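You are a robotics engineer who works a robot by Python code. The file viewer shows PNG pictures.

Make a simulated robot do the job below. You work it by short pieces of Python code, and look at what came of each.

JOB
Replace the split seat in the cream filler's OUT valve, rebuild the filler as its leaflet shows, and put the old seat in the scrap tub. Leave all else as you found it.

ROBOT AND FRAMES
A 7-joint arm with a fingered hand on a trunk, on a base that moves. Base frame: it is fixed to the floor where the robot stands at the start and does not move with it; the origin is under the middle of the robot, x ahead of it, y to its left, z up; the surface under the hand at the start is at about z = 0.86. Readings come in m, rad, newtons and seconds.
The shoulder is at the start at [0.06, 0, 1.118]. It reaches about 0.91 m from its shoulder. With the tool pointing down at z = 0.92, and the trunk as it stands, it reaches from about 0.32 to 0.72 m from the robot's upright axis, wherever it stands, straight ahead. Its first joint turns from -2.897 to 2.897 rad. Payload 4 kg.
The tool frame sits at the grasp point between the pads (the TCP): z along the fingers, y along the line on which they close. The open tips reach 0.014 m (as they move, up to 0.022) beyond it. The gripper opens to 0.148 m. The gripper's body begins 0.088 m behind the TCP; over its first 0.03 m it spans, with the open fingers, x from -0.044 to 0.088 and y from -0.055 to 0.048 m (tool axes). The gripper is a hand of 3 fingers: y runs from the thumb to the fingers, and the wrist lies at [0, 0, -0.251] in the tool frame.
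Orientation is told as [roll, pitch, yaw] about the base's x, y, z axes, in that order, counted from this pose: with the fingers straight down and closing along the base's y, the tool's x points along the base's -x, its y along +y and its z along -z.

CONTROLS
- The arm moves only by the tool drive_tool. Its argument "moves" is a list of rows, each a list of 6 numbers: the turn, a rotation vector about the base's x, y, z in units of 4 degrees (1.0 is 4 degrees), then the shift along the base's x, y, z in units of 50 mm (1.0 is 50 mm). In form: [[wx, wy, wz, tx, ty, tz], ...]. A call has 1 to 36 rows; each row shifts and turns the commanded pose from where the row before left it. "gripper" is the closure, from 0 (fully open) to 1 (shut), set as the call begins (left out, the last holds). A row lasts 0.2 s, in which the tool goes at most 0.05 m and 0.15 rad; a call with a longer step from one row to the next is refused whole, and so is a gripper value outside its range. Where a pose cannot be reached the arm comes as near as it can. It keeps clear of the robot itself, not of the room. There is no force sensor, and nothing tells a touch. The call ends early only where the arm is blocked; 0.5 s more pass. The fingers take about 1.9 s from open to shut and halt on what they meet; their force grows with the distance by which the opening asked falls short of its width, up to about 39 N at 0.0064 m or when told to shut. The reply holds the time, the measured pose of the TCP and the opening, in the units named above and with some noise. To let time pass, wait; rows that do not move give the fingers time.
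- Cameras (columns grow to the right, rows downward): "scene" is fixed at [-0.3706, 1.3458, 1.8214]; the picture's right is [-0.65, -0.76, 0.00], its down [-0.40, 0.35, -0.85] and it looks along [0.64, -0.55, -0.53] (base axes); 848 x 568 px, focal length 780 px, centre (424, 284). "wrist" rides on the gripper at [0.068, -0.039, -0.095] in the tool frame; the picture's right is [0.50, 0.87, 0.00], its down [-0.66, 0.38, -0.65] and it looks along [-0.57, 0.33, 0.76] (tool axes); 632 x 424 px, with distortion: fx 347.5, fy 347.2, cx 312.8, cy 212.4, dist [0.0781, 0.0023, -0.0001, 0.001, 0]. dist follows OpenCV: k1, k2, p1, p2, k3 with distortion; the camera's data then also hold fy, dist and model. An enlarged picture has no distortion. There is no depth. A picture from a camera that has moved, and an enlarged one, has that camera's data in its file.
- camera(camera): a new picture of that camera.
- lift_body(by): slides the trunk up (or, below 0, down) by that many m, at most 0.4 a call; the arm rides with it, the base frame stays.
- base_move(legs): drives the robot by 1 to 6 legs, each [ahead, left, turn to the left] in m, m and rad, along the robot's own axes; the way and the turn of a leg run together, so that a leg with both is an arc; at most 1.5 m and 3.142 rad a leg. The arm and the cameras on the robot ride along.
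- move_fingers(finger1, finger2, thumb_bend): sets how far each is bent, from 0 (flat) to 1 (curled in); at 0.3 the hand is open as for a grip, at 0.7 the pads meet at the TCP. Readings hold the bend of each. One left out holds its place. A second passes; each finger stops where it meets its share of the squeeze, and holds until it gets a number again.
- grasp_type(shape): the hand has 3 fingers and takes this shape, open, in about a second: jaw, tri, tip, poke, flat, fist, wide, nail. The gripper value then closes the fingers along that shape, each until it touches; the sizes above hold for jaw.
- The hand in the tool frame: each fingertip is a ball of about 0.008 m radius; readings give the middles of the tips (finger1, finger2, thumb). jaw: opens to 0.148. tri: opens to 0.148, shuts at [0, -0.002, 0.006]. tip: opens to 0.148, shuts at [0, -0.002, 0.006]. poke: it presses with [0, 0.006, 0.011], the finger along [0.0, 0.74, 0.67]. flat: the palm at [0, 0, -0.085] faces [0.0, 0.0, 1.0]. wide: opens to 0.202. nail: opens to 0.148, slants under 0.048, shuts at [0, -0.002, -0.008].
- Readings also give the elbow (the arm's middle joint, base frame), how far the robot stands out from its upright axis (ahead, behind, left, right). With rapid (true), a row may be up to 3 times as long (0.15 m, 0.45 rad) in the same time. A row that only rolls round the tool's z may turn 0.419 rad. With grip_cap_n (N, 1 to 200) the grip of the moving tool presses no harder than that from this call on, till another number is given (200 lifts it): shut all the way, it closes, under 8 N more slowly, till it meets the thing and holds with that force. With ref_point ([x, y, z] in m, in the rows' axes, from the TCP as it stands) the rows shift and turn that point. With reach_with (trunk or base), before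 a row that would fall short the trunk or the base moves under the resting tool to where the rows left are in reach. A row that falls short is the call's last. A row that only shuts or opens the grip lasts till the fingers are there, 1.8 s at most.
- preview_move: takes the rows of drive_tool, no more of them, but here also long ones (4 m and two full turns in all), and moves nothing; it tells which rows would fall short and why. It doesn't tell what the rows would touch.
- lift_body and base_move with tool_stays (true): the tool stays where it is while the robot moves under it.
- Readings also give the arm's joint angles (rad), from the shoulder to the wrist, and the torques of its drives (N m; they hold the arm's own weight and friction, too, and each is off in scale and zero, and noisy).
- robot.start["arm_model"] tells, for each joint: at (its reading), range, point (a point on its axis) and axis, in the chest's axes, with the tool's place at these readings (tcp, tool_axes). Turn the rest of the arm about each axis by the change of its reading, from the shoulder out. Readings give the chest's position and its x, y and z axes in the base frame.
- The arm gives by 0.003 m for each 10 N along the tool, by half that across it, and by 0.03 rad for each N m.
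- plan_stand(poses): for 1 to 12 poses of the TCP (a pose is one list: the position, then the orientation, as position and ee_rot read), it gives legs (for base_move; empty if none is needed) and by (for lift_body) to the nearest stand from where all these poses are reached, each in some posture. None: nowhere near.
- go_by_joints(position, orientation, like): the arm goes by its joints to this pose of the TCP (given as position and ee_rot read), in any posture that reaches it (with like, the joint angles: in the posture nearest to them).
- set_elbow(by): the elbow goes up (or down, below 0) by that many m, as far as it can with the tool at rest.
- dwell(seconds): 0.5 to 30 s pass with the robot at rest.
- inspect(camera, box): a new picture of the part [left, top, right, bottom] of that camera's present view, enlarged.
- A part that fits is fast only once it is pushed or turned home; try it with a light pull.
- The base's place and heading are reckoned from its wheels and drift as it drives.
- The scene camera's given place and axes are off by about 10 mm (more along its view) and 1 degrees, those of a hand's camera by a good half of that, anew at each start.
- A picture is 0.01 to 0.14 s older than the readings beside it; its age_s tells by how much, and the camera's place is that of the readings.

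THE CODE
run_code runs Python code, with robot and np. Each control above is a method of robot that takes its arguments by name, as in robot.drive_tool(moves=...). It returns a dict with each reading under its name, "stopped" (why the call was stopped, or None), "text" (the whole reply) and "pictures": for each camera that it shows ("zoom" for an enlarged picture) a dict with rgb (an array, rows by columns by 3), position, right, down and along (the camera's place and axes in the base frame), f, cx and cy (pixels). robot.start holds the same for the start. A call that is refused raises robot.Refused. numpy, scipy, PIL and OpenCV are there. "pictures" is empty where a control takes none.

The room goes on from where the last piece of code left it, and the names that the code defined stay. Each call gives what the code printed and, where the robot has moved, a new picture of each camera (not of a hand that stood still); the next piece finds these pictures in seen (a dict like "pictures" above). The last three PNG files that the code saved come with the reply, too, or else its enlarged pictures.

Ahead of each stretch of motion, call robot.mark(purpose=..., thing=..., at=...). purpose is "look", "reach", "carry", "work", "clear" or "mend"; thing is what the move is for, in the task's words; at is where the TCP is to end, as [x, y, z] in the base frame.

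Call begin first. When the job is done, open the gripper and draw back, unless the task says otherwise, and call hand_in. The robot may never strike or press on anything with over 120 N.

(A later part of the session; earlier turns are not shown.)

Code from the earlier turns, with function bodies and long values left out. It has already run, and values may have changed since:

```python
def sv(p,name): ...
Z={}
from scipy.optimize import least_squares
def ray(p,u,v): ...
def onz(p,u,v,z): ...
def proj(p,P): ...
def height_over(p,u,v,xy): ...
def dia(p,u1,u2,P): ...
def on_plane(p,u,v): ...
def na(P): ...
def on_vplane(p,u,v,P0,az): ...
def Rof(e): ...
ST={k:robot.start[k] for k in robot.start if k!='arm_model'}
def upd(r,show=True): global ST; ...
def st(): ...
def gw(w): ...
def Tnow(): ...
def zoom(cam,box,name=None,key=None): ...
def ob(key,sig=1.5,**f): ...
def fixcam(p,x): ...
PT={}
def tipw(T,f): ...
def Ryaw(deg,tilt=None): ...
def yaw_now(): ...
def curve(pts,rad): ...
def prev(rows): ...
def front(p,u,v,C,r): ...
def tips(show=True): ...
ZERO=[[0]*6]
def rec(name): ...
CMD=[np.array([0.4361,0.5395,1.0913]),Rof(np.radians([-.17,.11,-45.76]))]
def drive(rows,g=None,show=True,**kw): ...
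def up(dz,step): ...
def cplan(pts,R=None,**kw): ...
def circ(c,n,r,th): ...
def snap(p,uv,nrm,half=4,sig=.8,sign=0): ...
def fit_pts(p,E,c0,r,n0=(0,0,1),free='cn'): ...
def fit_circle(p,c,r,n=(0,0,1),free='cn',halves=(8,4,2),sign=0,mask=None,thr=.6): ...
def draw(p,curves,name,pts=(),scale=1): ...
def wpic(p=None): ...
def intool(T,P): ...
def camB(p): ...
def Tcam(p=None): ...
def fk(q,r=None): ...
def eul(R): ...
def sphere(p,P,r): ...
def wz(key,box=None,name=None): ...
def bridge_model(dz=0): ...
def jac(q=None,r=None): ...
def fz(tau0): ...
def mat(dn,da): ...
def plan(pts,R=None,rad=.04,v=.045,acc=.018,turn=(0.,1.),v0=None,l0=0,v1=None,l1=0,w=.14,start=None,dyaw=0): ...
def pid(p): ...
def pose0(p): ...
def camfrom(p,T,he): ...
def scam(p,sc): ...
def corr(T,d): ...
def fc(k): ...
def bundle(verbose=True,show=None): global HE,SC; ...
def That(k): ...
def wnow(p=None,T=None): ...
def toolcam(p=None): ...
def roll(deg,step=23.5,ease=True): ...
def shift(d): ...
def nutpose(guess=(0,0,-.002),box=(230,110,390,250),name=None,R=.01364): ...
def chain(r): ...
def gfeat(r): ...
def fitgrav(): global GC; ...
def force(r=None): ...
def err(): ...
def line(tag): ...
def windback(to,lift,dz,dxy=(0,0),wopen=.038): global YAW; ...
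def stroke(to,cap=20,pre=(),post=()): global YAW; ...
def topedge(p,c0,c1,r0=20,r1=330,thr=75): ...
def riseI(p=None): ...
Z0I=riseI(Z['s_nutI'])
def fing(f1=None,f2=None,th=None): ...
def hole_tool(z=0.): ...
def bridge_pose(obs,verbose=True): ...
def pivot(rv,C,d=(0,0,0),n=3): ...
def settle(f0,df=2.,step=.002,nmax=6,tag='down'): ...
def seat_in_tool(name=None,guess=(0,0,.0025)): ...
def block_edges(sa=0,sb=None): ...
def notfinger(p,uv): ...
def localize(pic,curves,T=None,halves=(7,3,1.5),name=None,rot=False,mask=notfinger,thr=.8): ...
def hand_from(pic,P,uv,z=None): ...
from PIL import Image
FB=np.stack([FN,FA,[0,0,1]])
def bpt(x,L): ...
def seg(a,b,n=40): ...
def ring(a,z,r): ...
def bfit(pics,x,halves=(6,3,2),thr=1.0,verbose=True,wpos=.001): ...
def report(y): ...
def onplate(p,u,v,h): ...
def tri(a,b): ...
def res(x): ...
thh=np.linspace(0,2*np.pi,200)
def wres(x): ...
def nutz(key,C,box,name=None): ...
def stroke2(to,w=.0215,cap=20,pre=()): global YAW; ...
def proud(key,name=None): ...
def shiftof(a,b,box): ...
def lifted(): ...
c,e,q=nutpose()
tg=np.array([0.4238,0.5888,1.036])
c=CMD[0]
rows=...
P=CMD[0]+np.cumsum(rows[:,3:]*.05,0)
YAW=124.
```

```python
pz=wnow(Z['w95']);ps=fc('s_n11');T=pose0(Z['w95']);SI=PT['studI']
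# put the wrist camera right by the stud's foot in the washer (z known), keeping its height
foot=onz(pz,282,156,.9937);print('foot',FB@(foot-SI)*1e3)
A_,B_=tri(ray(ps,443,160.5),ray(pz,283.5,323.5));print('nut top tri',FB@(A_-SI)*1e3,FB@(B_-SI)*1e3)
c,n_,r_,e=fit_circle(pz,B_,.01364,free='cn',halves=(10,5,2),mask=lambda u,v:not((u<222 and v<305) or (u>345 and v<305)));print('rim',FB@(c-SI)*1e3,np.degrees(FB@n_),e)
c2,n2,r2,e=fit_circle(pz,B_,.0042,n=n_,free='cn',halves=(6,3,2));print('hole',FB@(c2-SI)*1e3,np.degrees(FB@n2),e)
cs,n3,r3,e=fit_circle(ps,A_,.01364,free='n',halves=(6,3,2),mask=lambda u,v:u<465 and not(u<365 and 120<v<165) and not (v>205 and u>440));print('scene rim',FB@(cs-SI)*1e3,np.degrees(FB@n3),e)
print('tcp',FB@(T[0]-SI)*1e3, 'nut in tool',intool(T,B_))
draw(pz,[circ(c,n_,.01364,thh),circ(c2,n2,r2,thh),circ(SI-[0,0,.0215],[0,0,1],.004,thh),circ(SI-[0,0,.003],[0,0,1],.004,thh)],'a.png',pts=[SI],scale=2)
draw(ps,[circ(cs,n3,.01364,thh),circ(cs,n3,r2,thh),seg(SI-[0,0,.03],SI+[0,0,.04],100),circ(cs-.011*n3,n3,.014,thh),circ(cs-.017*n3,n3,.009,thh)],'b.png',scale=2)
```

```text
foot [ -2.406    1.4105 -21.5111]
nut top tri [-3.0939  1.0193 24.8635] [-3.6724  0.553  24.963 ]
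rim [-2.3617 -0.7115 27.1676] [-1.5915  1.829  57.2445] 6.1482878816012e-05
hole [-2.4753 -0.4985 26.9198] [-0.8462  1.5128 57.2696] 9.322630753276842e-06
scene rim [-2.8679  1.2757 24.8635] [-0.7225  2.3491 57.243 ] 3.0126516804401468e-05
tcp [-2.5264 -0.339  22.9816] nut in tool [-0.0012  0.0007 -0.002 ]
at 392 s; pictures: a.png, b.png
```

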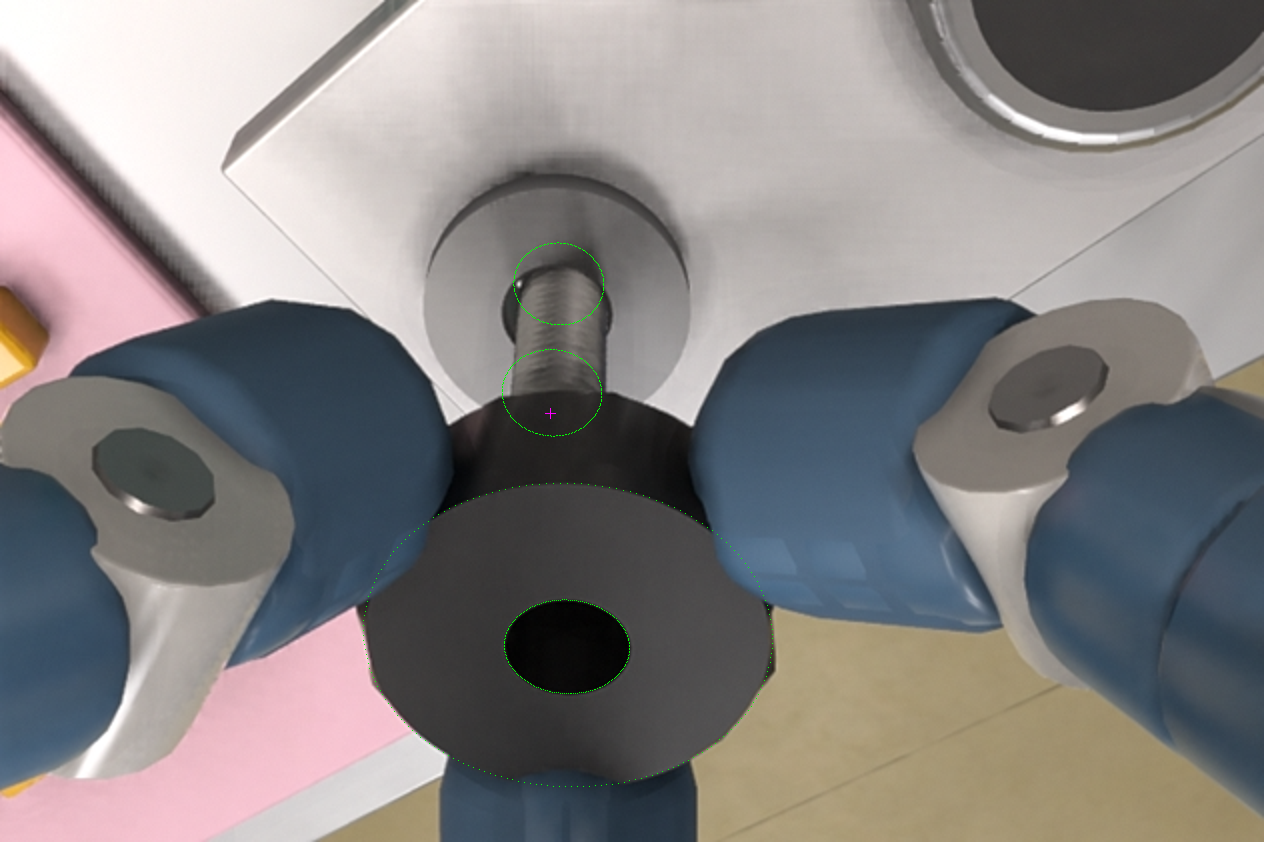

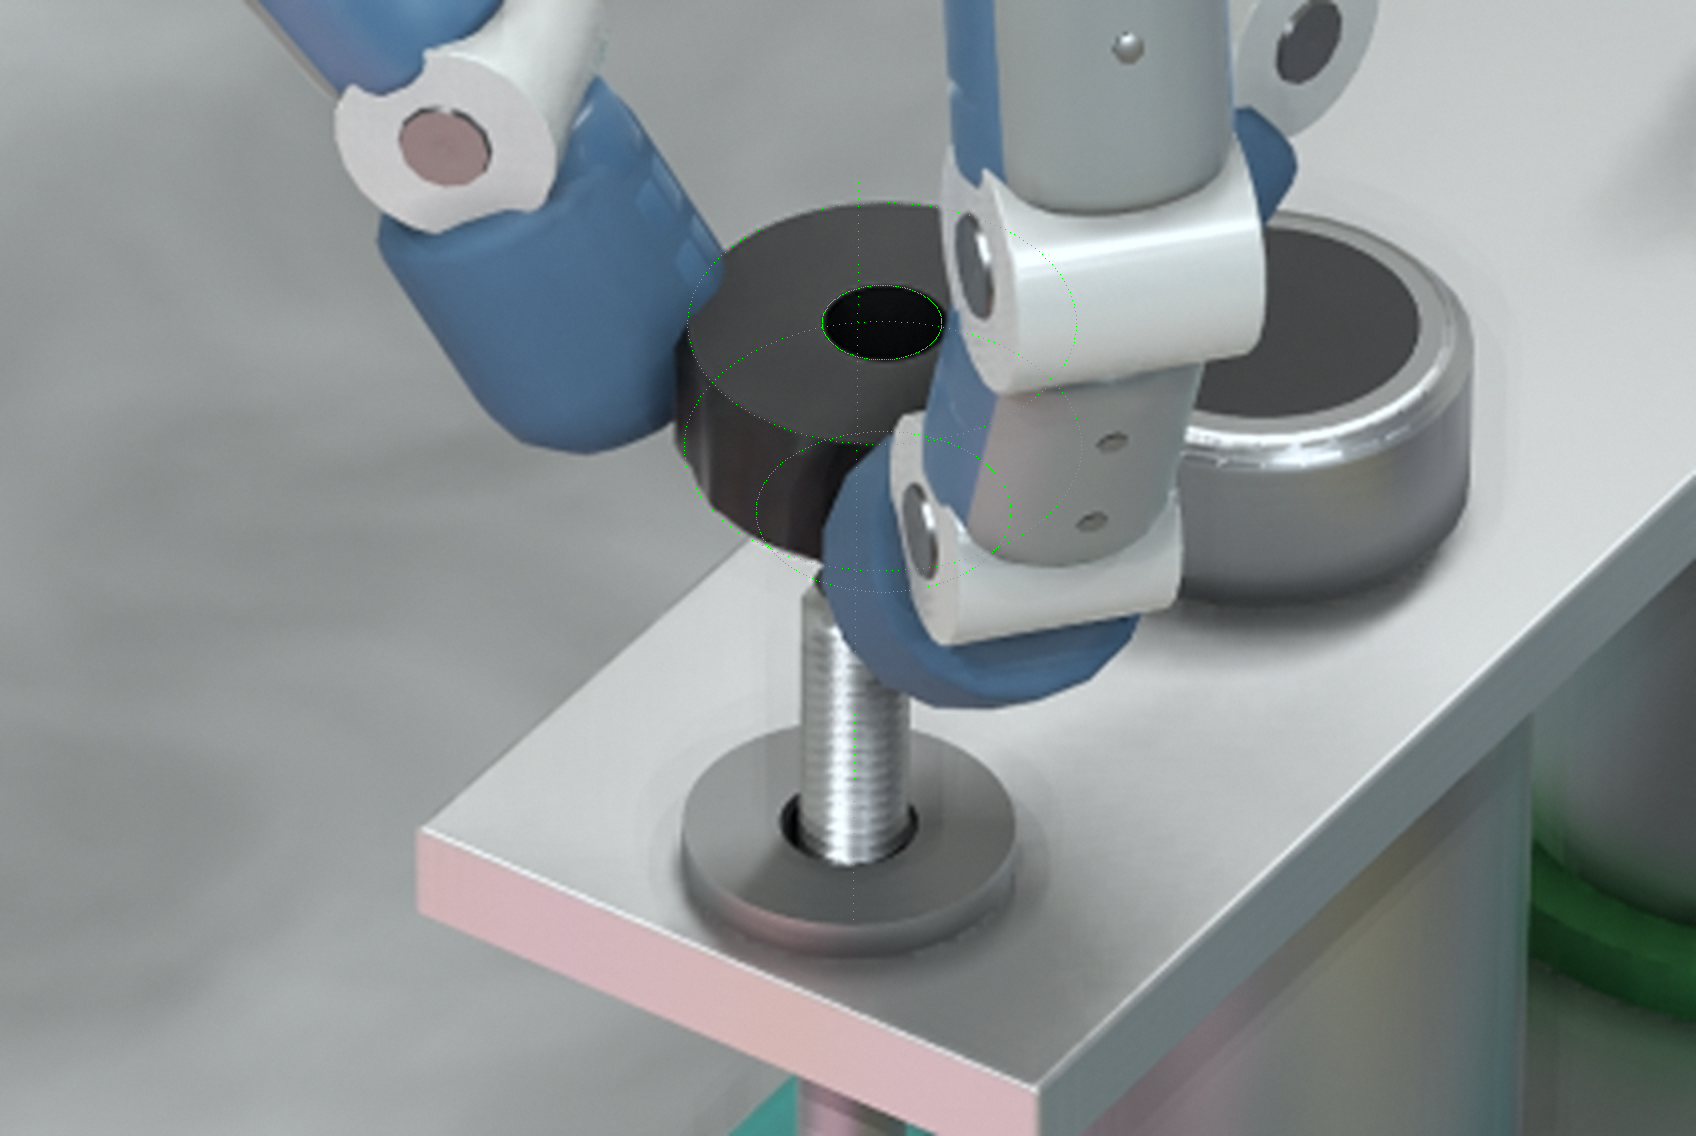

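```python
robot.mark(purpose="carry",thing="IN thumb nut",at=[0.4248,0.5894,1.011])
drive(shift([.001,.0006,-.003])+up(-.0025,.0025),show=False);line('near')
zoom('wrist',[230,70,400,250],'a.png','w96');zoom('scene',[425,325,475,372],'b.png','s_n12')
def nutvs(S,kw,ks,top_w,top_s,foot_w,tilt=(0,0)):
    pz=wnow(Z[kw]);ps=fc(ks)
    def r_(x):
        q=dict(pz);q['position']=np.array(pz['position'])+x[:3];N=S+x[3:]
        return np.r_[(proj(q,S-[0,0,.0215])[0]-foot_w)/2,(proj(q,N)[0]-top_w)/1,(proj(ps,N)[0]-top_s)/1.5,(intool(pose0(Z[kw]),N-x[:3])[2]+.0023)/.0005,x[:3]/.002]
    s=least_squares(r_,np.r_[0,0,0,0,0,.02],x_scale=.01);print('cam',FB@s.x[:3]*1e3,'nut top',FB@s.x[3:]*1e3,s.fun.round(1))
nutvs(SI,'w95','s_n11',(283.5,323.5),(443,160.5),(281,155))
```

```text
near t 392.5 yaw 124 cmd [0.4248 0.5894 1.0305] rd [-1.7  0.5  0.9] w 0.0265 ctr [-1.6  0.7  4.7] cw [-1.4  1. ] F [-0.2 -0.1 -0.1] t7 0.03 q -0.117 -2.803 
cam [ 1.4169 -0.8029 -1.5781] nut top [-2.1156 -0.4054 23.6404] [-0.2 -0.2  0.1  0.  -0.1 -0.   0.1  0.8 -0.2 -0.8]
at 393 s; pictures: scene, wrist, a.png, b.png
```

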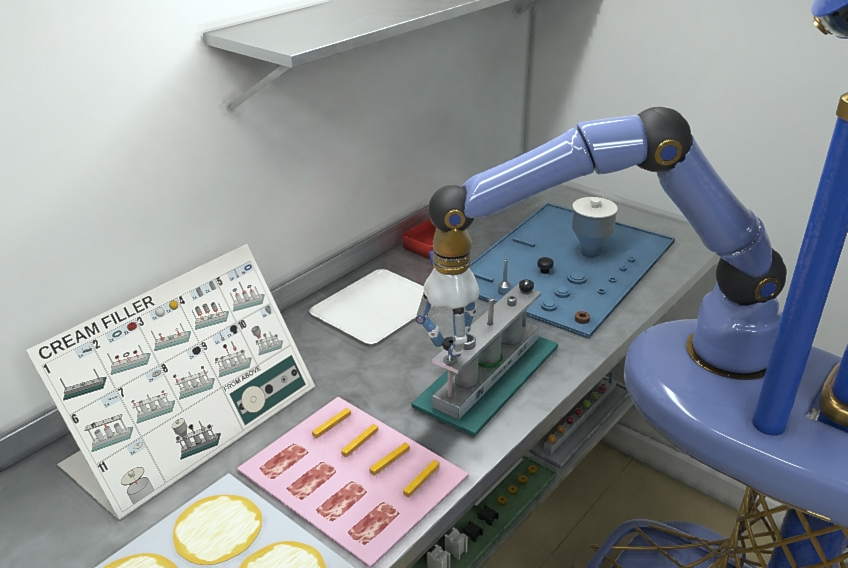

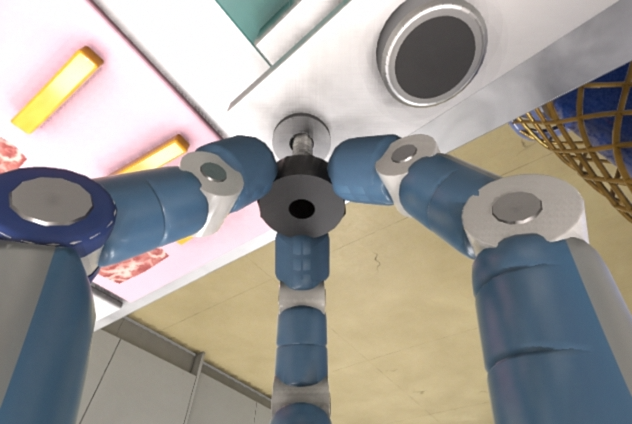

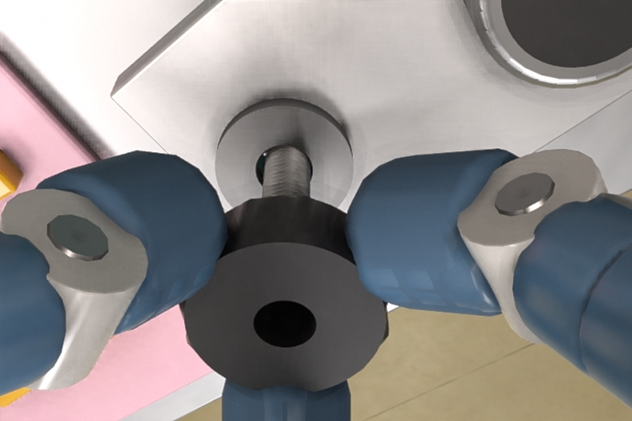

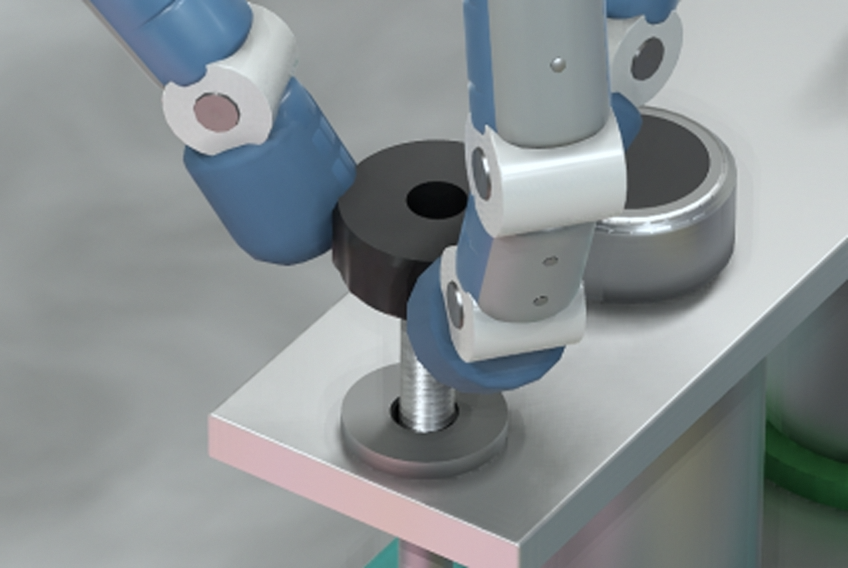

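```python
nutvs(SI,'w96','s_n12',(285,324),(436.5,199.5),(287.5,168))
```

```text
cam [ 1.2292 -0.7466 -0.9185] nut top [-2.005   1.0028 17.6553] [-0.1 -0.2  0.   0.  -0.1  0.   0.   0.7 -0.2 -0.5]
at 393 s; pictures: none, as the robot has not moved
```

```python
drive(shift(np.array([.0015,-.0003,0])@FB)+up(-.006,.002),show=False);f,_=line('d1')
if f[2]<3:
    drive(up(-.0125,.0032),show=False);f,_=line('d2')
    if f[2]<2.5: drive(up(-.002,.002),show=False);f,_=line('d3')
tips();proud('w97','a.png');zoom('scene',[425,325,475,372],'b.png','s_n13')
```

```text
d1 t 393.8 yaw 124 cmd [0.4263 0.5894 1.0245] rd [-0.2  0.2  0.8] w 0.0258 ctr [-0.8  1.6  4.7] cw [-1.8 -0.2] F [-0.5 -1.1  0.7] t7 0.01 q -0.113 -2.806 
d2 t 395.0 yaw 124 cmd [0.4263 0.5894 1.012 ] rd [ 0.9 -0.5 -0.4] w 0.0261 ctr [-0.2  1.3  5.1] cw [-1.2 -0.5] F [-0.4 -4.   1.6] t7 -0.02 q -0.108 -2.805 
d3 t 395.4 yaw 124 cmd [0.4263 0.5894 1.01  ] rd [ 0.7 -0.6  1.3] w 0.0262 ctr [-0.2  0.8  5.1] cw [-0.8 -0.3] F [ 0.3 -3.1  6.2] t7 0.05 q -0.108 -2.805 
   tips [[0.0166, 0.0104, 0.0051], [-0.017, 0.0105, 0.0054], [0.0, -0.0185, 0.0047]] centre(tool) [-0.0002  0.0008] d 0.0227 world [0.4262 0.5885 1.0062]
at 395 s; pictures: scene, wrist, a.png, b.png
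```

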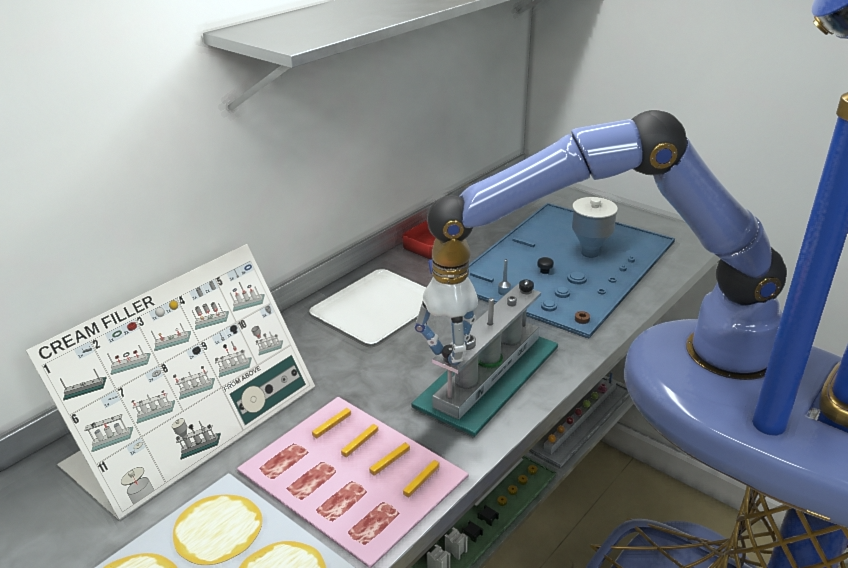

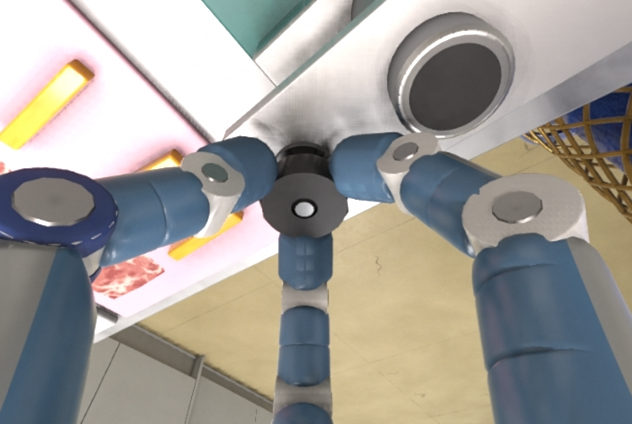

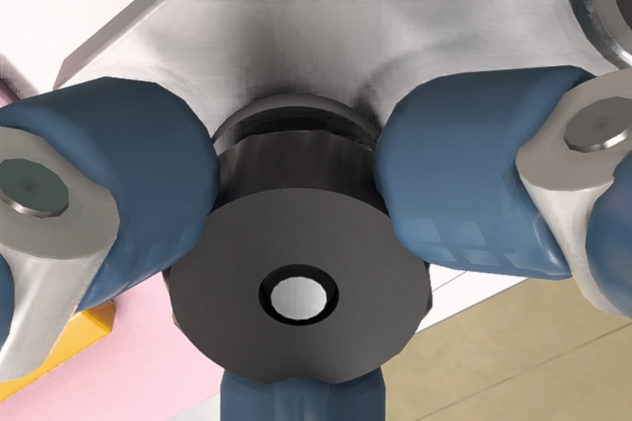

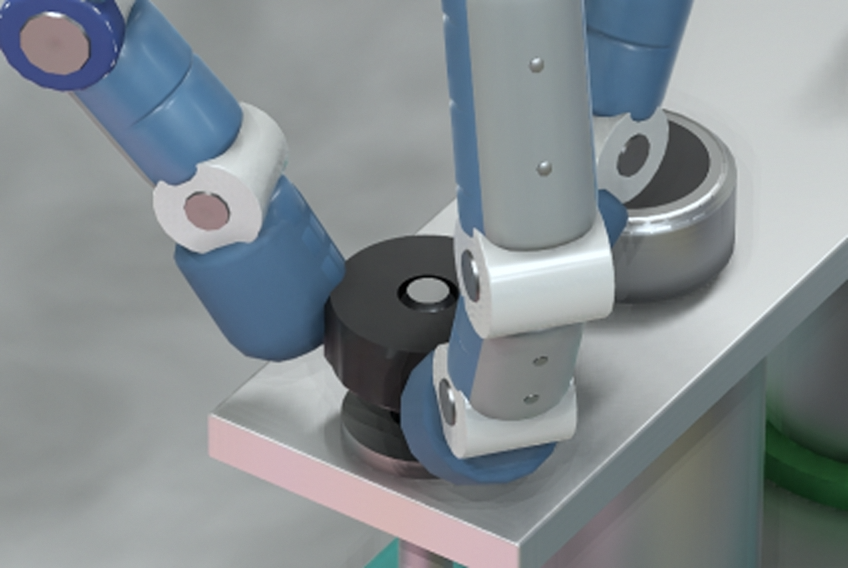

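```python
robot.mark(purpose="work",thing="IN thumb nut",at=[0.4244,0.5885,1.0105])
drive(shift([-.0016,-.0009,.0005])+roll(-354),show=False);YAW=-230.;line('s1');tips();proud('w98','a.png');print(ST['joint angles'])
zoom('scene',[425,325,475,372],'b.png','s_n14')
```

```text
s1 t 399.2 yaw -230 cmd [0.4247 0.5885 1.0105] rd [ 0.6 -0.5  0.4] w 0.0264 ctr [-1.3  0.4  5.1] cw [-1.2  0.8] F [ 2.7 -1.   2.9] t7 0.08 q -1.347 2.786 
   tips [[0.0148, 0.0104, 0.0057], [-0.0176, 0.0102, 0.005], [0.0, -0.0185, 0.0047]] centre(tool) [-0.0013  0.0004] d 0.0219 world [0.4241 0.5888 1.0058]
[-1.534, 1.031, -1.347, 1.45, 1.005, 1.44, 2.786]
at 399 s; pictures: scene, wrist, a.png, b.png
```

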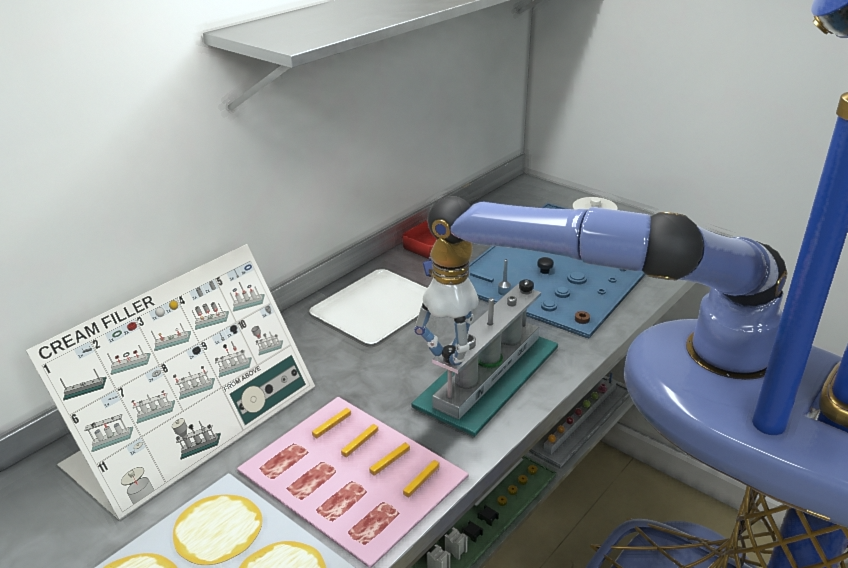

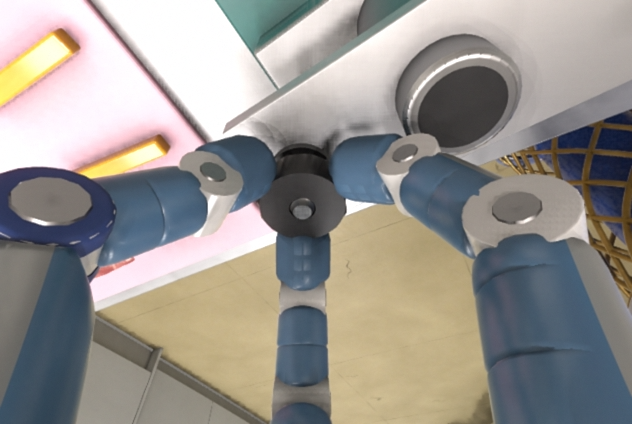

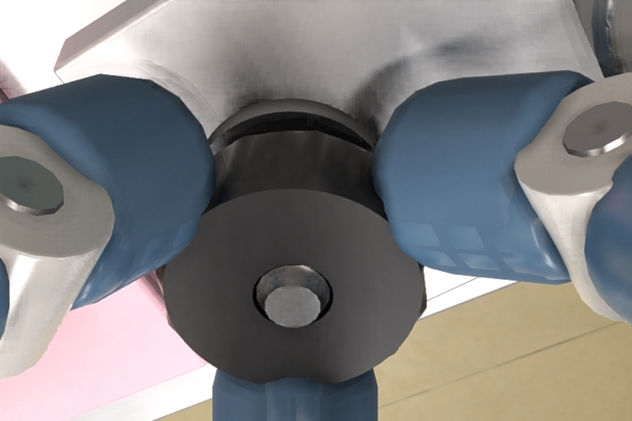

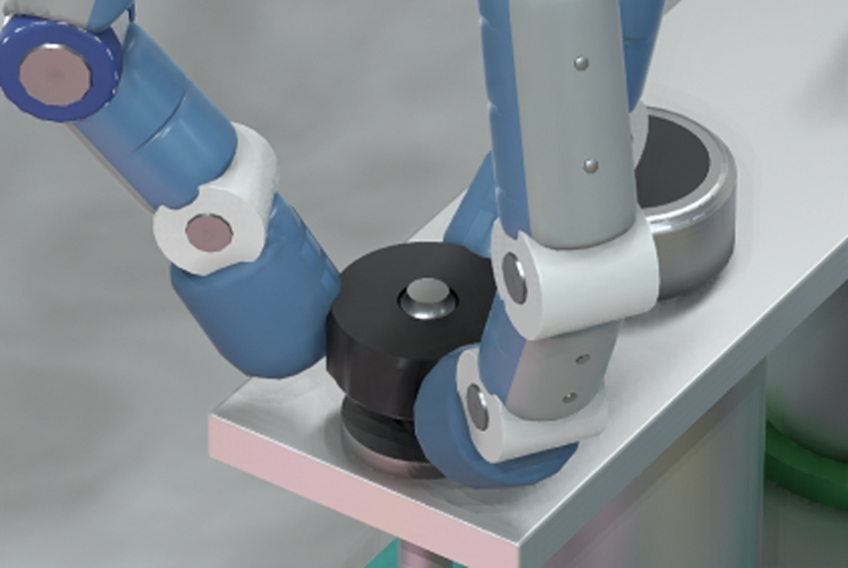

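```python
def windback2(to,lift,dz,dxy=(0,0),wopen=.035):
    global YAW
    rows=shift([0,0,lift*.3])+shift([0,0,lift*.7])+roll(to-YAW)+shift([dxy[0],dxy[1],dz-lift])
    drive(rows,g=gw(wopen),show=False);YAW=to
robot.mark(purpose="work",thing="IN thumb nut",at=[0.4242,0.5885,1.0095])
windback2(126,.006,.0003,dxy=(-.0004,0));line('wb');print(proud('w99'))
stroke2(-230);line('s2');print(proud('w100'))
windback2(126,.006,-.001);line('wb')
stroke2(-230);line('s3');print(proud('w101','a.png'))
zoom('scene',[425,325,475,372],'b.png','s_n15');print((riseI()-Z0I)*1e3)
```

```text
wb t 403.5 yaw 126 cmd [0.4243 0.5885 1.0108] rd [ 0.2 -0.3  1.2] w 0.0364 ctr [ 0.  -0.6  5.5] cw [0.5 0.3] F [-0.1 -0.2  0.5] t7 0.03 q -0.113 -2.848 
(array([ 0.0009, -0.0017, -0.0032]), np.float64(2.7203939695426456e-05))
s2 t 408.2 yaw -230 cmd [0.4243 0.5885 1.0108] rd [ 1.5 -0.6 -0.6] w 0.029 ctr [-1.1  0.1  3.8] cw [-0.8  0.8] F [ 1.3 -3.  -1.5] t7 0.09 q -1.351 2.793 
(array([ 0.0004, -0.0008, -0.004 ]), np.float64(2.2712657558054267e-05))
wb t 412.4 yaw 126 cmd [0.4243 0.5885 1.0098] rd [-1.6  0.8  1.5] w 0.035 ctr [-0.1 -0.5  4.2] cw [0.3 0.3] F [ 0.5 -0.8  0.9] t7 0.03 q -0.124 -2.843 
s3 t 416.4 yaw -230 cmd [0.4243 0.5885 1.0098] rd [-1.5  1.6 -0.9] w 0.0301 ctr [ 0.2 -1.4  4.4] cw [1.2 0.8] F [-2.   0.6 -0.9] t7 0.04 q -1.356 2.782 
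(array([ 0.0027, -0.0009, -0.0039]), np.float64(2.625267492693123e-05))
1.1592963207391893
at 416 s; pictures: scene, wrist, a.png, b.png
```

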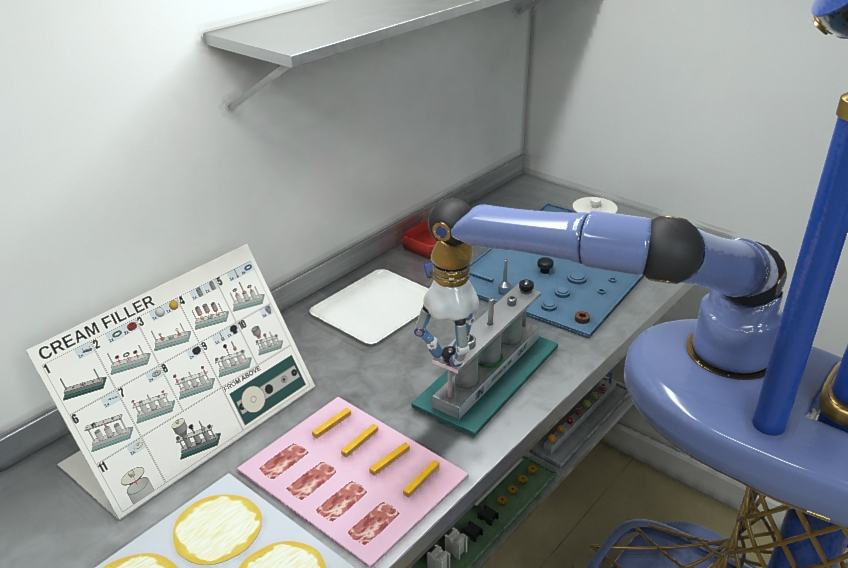

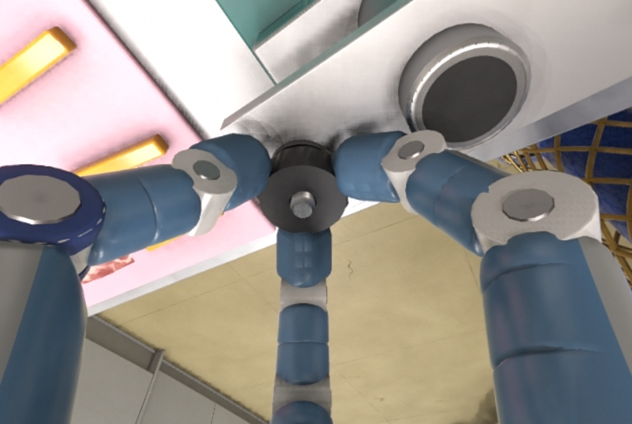

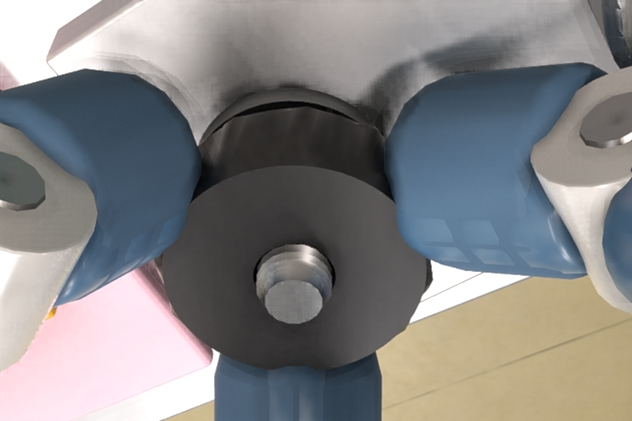

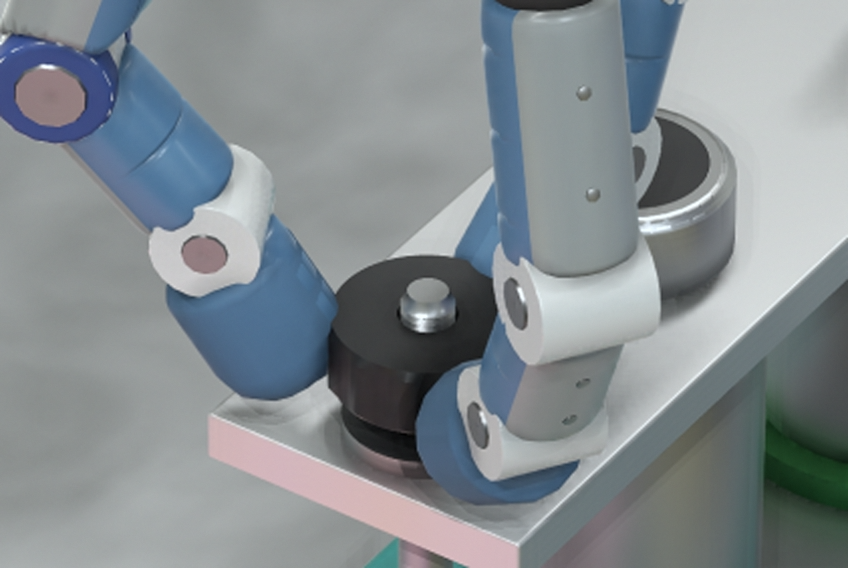

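```python
robot.mark(purpose="work",thing="IN thumb nut",at=[0.4243,0.5885,1.009])
windback2(126,.006,-.0008);line('wb')
stroke2(-230,w=.021,cap=25);line('s4');tips();print(proud('w102','a.png'),ST['joint torques'][6],ST['ee_rot'])
zoom('scene',[425,325,475,372],'b.png','s_n16');print((riseI()-Z0I)*1e3)
```

```text
wb t 420.7 yaw 126 cmd [0.4243 0.5885 1.009 ] rd [-1.1  1.1  0.7] w 0.0341 ctr [ 1.  -0.5  5. ] cw [ 1.  -0.6] F [0.1 1.1 1.1] t7 0.04 q -0.122 -2.845 
s4 t 424.5 yaw -230 cmd [0.4243 0.5885 1.009 ] rd [ 2.  -0.6 -0.9] w 0.0279 ctr [-0.9  1.   4.5] cw [-1.4  0.1] F [ 2.8 -2.8 -5.2] t7 0.08 q -1.361 2.78 
   tips [[0.0166, 0.0082, 0.004], [-0.017, 0.0111, 0.0047], [0.0, -0.0179, 0.0047]] centre(tool) [-0.0009  0.001 ] d 0.0219 world [0.4249 0.588  1.0036]
(array([ 0.    , -0.0001, -0.0036]), np.float64(2.472995787662375e-05)) 0.07 [-0.006, -0.001, 2.262]
0.0015426014456920711
at 425 s; pictures: scene, wrist, a.png, b.png
```

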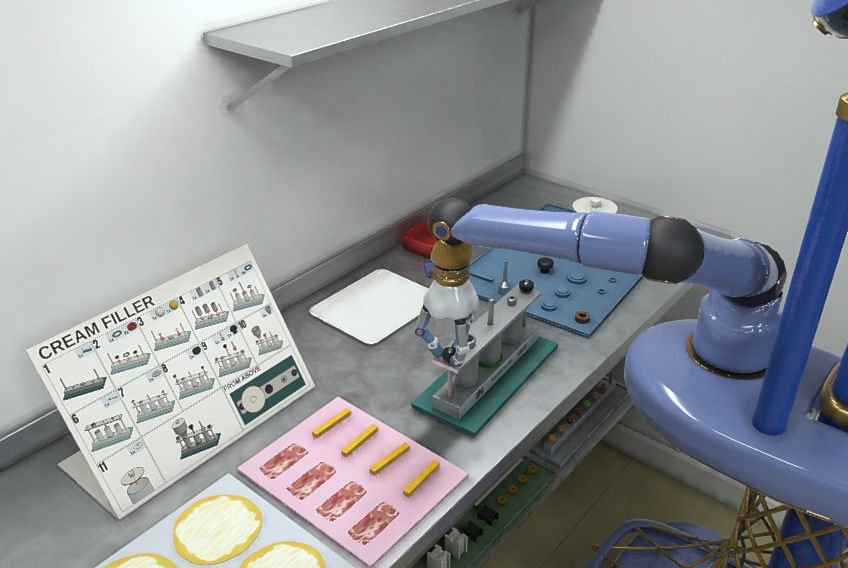

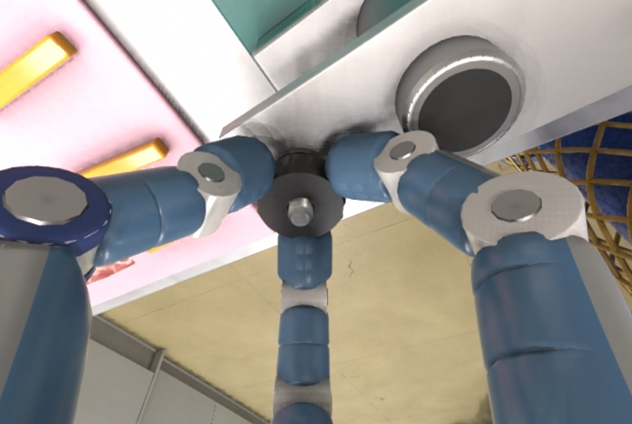

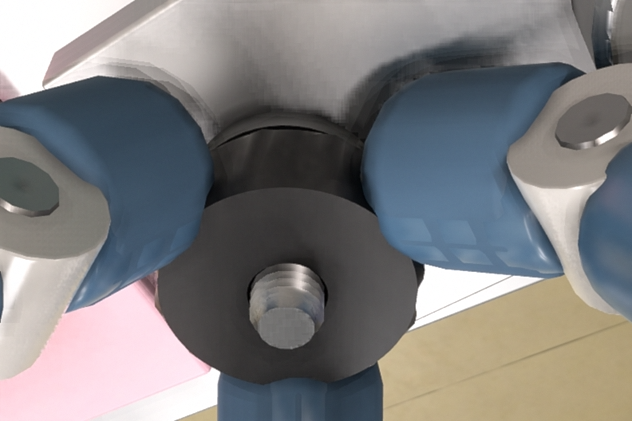

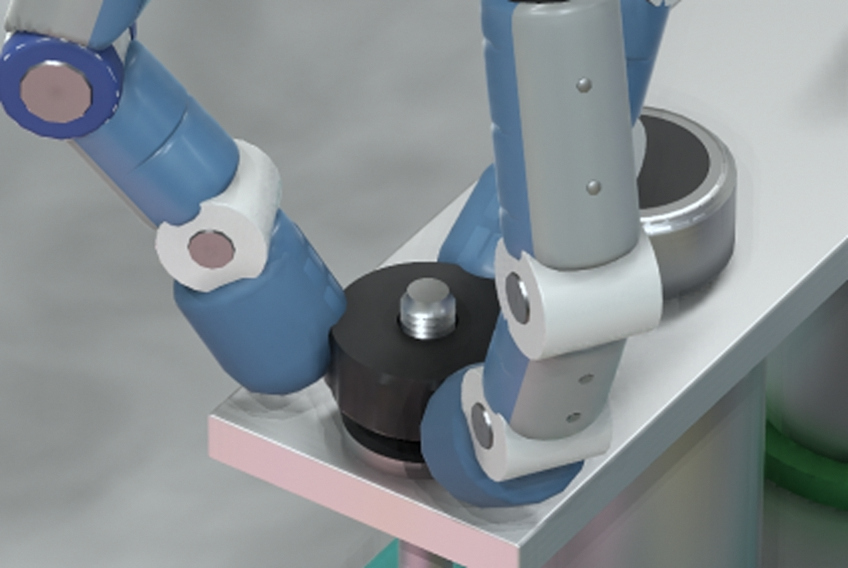

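```python
windback2(76,.006,0);line('wb');proud('w103')
drive(ZERO+roll(-60,step=15),g=gw(.0205),grip_cap_n=28,show=False);YAW-=60;line('t1');tips();proud('w104','a.png');print(ST['joint torques'][6],ST['ee_rot'],(riseI()-Z0I)*1e3)
if abs(force()[1])<.16:
    drive(roll(-45,step=15),show=False);YAW-=45;line('t2');tips();proud('w105','b.png');print(ST['joint torques'][6],ST['ee_rot'],(riseI()-Z0I)*1e3)
zoom('scene',[425,255,565,385],'c.png','s_b13')
```

```text
wb t 428.3 yaw 76 cmd [0.4243 0.5885 1.009 ] rd [-0.2  1.  -0.1] w 0.0339 ctr [ 0.4 -0.   5.6] cw [-0.1 -0.4] F [-0.  -0.3  0.5] t7 0.05 q -0.326 -2.072 
t1 t 430.2 yaw 16 cmd [0.4243 0.5885 1.009 ] rd [ 0.3  0.7 -0.2] w 0.0269 ctr [-0.1 -0.1  4.9] cw [ 0.1 -0.1] F [ 1.8  2.  -4.6] t7 0.05 q -0.545 -1.119 
   tips [[0.0162, 0.0097, 0.0043], [-0.0154, 0.0112, 0.006], [0.0002, -0.0191, 0.0044]] centre(tool) [-0.0001 -0.0001] d 0.022 world [0.4247 0.5891 1.0039]
0.04 [0.0, 0.0, 0.275] -0.15175810456091732
t2 t 431.4 yaw -29 cmd [0.4243 0.5885 1.009 ] rd [ 0.8  1.  -0.3] w 0.0271 ctr [ 0.1 -0.3  4.8] cw [-0.3 -0.2] F [ 0.  -0.2 -4.8] t7 0.1 q -0.712 -0.419 
   tips [[0.016, 0.0085, 0.0047], [-0.0153, 0.0093, 0.0049], [-0.0003, -0.0185, 0.0048]] centre(tool) [ 0.0001 -0.0003] d 0.0203 world [0.4248 0.5893 1.0039]
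0.09 [-0.003, 0.003, -0.509] -0.3686797075477255
at 431 s; pictures: scene, wrist, a.png, b.png, c.png
```

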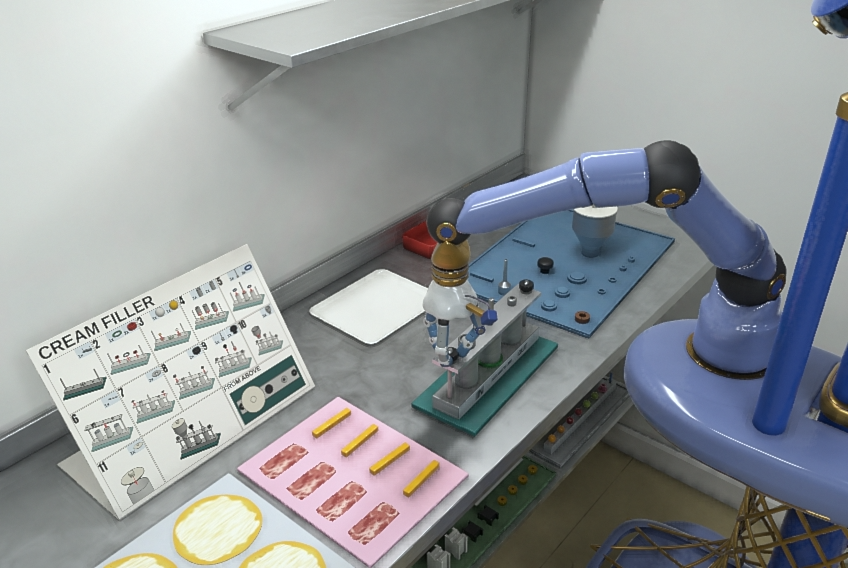

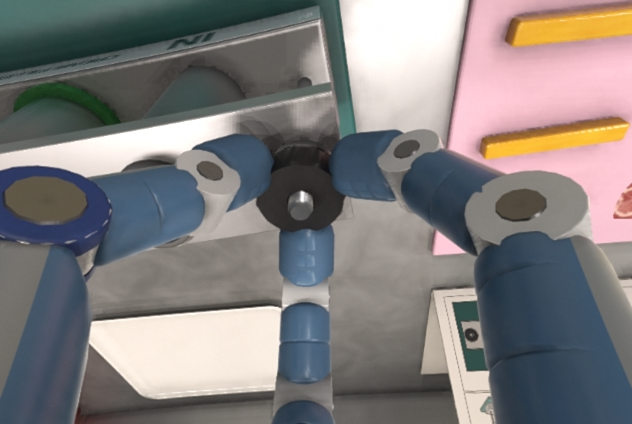

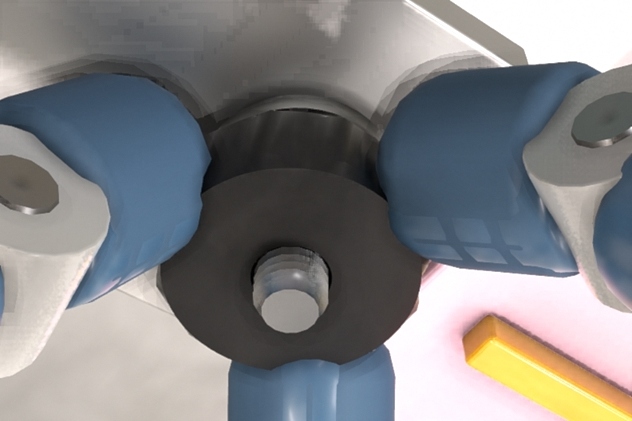

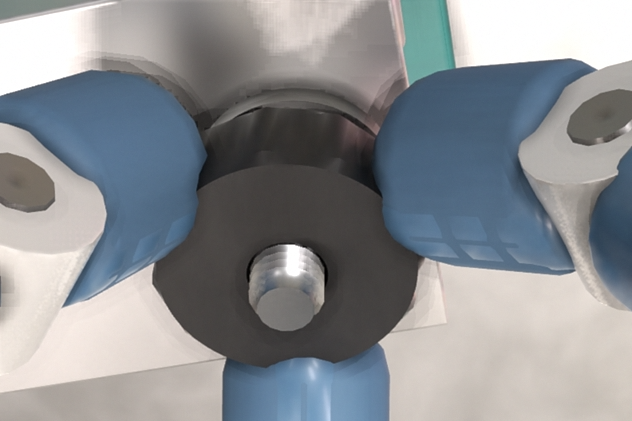

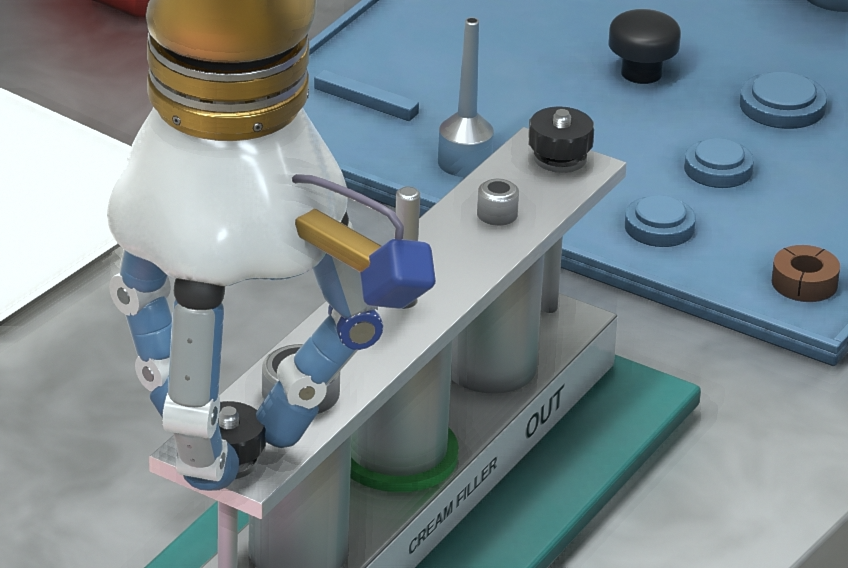

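```python
for i in range(3):
    drive(roll(-40,step=13.4),show=False);YAW-=40;line('t');proud('w106_%d'%i,'abc'[i]+'.png')
    ft=np.array(ST['fingertips']);tw=np.mean(np.degrees(np.arctan2(ft[:,1],ft[:,0]))-[30,150,-90])
    print('  t7',ST['joint torques'][6],'yaw err',round((np.degrees(ST['ee_rot'][2])-YAW+180)%360-180,1),'finger twist',round(tw,1),'nut',round((riseI()-Z0I)*1e3,2))
    if abs(force()[1])>.16 or abs(tw)>12: break
zoom('scene',[420,320,500,390],None,'s_n17');Image.fromarray(np.hstack([Z['s_nutI']['rgb'],Z['s_n17']['rgb']])).save('d.png')
```

```text
t t 432.5 yaw -69 cmd [0.4243 0.5885 1.009 ] rd [ 1.   0.8 -1.9] w 0.0271 ctr [ 0.  -1.7  4.6] cw [-1.5 -0.6] F [ 1.1 -1.5 -4.2] t7 0.21 q -0.871 0.199 
  t7 0.2 yaw err 0.2 finger twist -2.3 nut -1.22
at 433 s; pictures: scene, wrist, a.png, d.png
```

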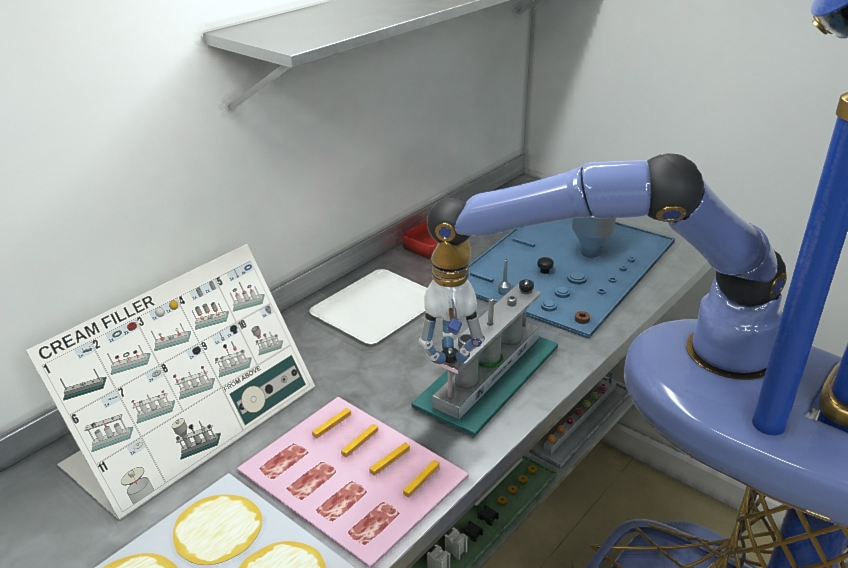

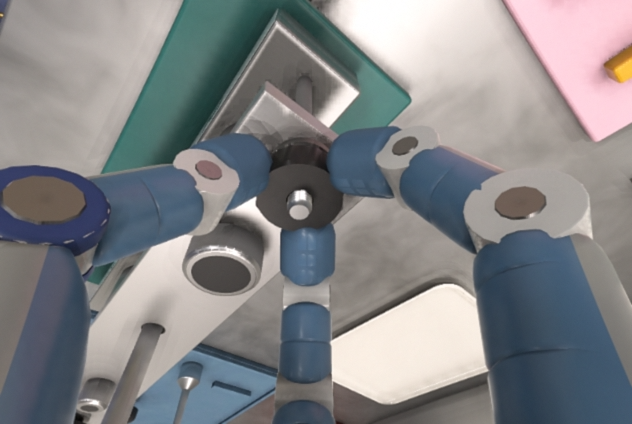

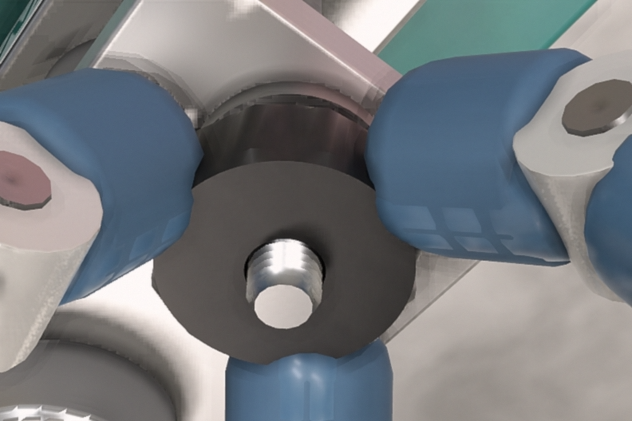

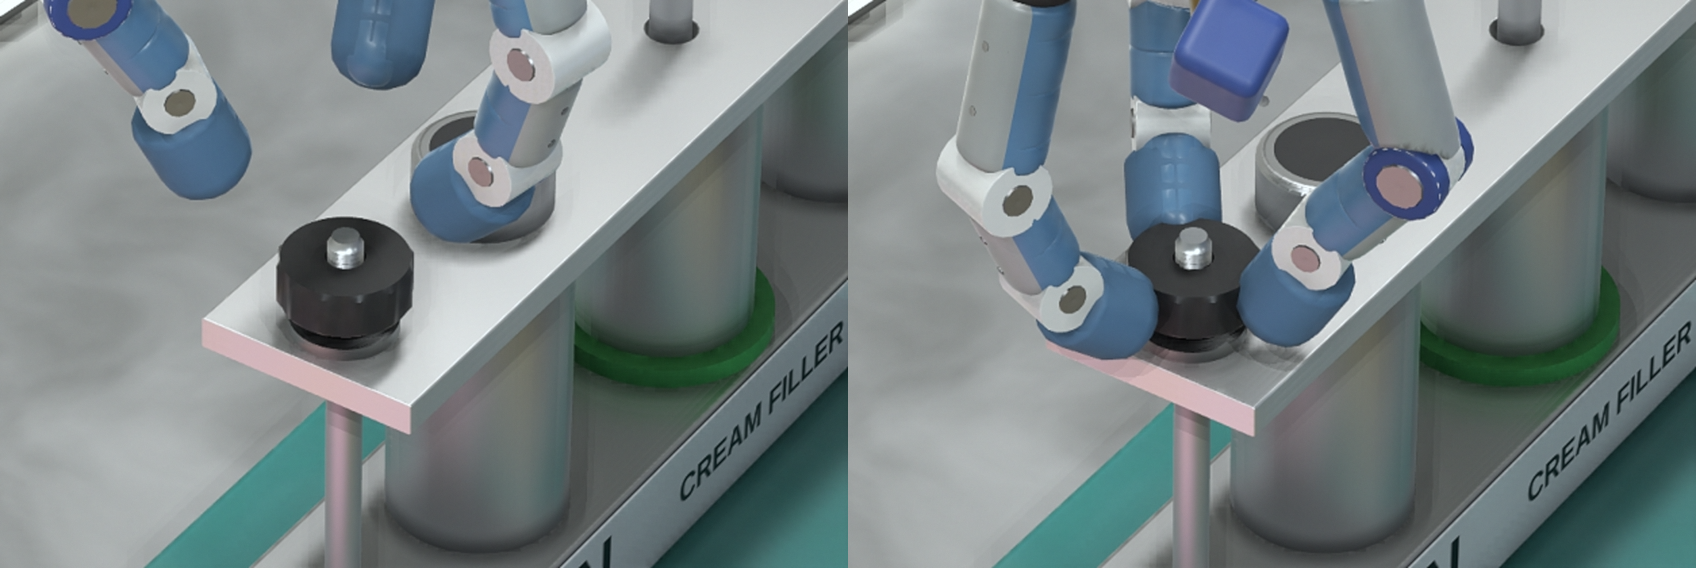

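```python
robot.mark(purpose="clear",thing="IN thumb nut",at=[0.4243,0.5885,1.04])
drive(ZERO,g=gw(.040),show=False)
tg=np.array([0.4847,0.326,1.0085]);c=CMD[0]
robot.mark(purpose="reach",thing="OUT thumb nut",at=tg.tolist())
rows=cplan([[c[0],c[1],1.05],[0.437,0.535,1.08],[0.472,0.38,1.08],[tg[0],tg[1],1.052],tg],dyaw=90-YAW,turn=(.06,.95),rad=.03,v0=.015,l0=.015,v1=.012,l1=.015,w=.147)
P=CMD[0]+np.cumsum(rows[:,3:]*.05,0);print(P.round(3))
drive(rows,show=False);YAW=90.;line('at nut');tips();print(proud('w107','a.png'))
```

```text
[[0.424 0.588 1.023]
 [0.425 0.585 1.039]
 [0.427 0.577 1.053]
 [0.43  0.564 1.063]
 [0.433 0.55  1.071]
 [0.437 0.535 1.076]
 [0.441 0.519 1.079]
 [0.444 0.503 1.08 ]
 [0.448 0.487 1.08 ]
 [0.452 0.471 1.08 ]
 [0.455 0.455 1.08 ]
 [0.459 0.438 1.08 ]
 [0.462 0.422 1.08 ]
 [0.466 0.406 1.08 ]
 [0.47  0.39  1.078]
 [0.473 0.374 1.075]
 [0.477 0.359 1.069]
 [0.48  0.345 1.061]
 [0.483 0.334 1.05 ]
 [0.484 0.327 1.035]
 [0.485 0.326 1.02 ]
 [0.485 0.326 1.008]]
at nut t 438.8 yaw 90 cmd [0.4847 0.326  1.0085] rd [0.1 0.  0.1] w 0.0408 ctr [-0.1  1.4  6.3] cw [-1.4  0.1] F [-0.2  0.3  0.2] t7 0.04 q -0.567 -2.873 
   tips [[0.0244, 0.0143, 0.0063], [-0.0249, 0.0138, 0.0059], [0.0002, -0.0263, 0.0067]] centre(tool) [-0.0001  0.0014] d 0.0394 world [0.4834 0.3261 1.0023]
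(array([ 0.0017,  0.0001, -0.0022]), np.float64(3.263372032157475e-05))
at 439 s; pictures: scene, wrist, a.png
```

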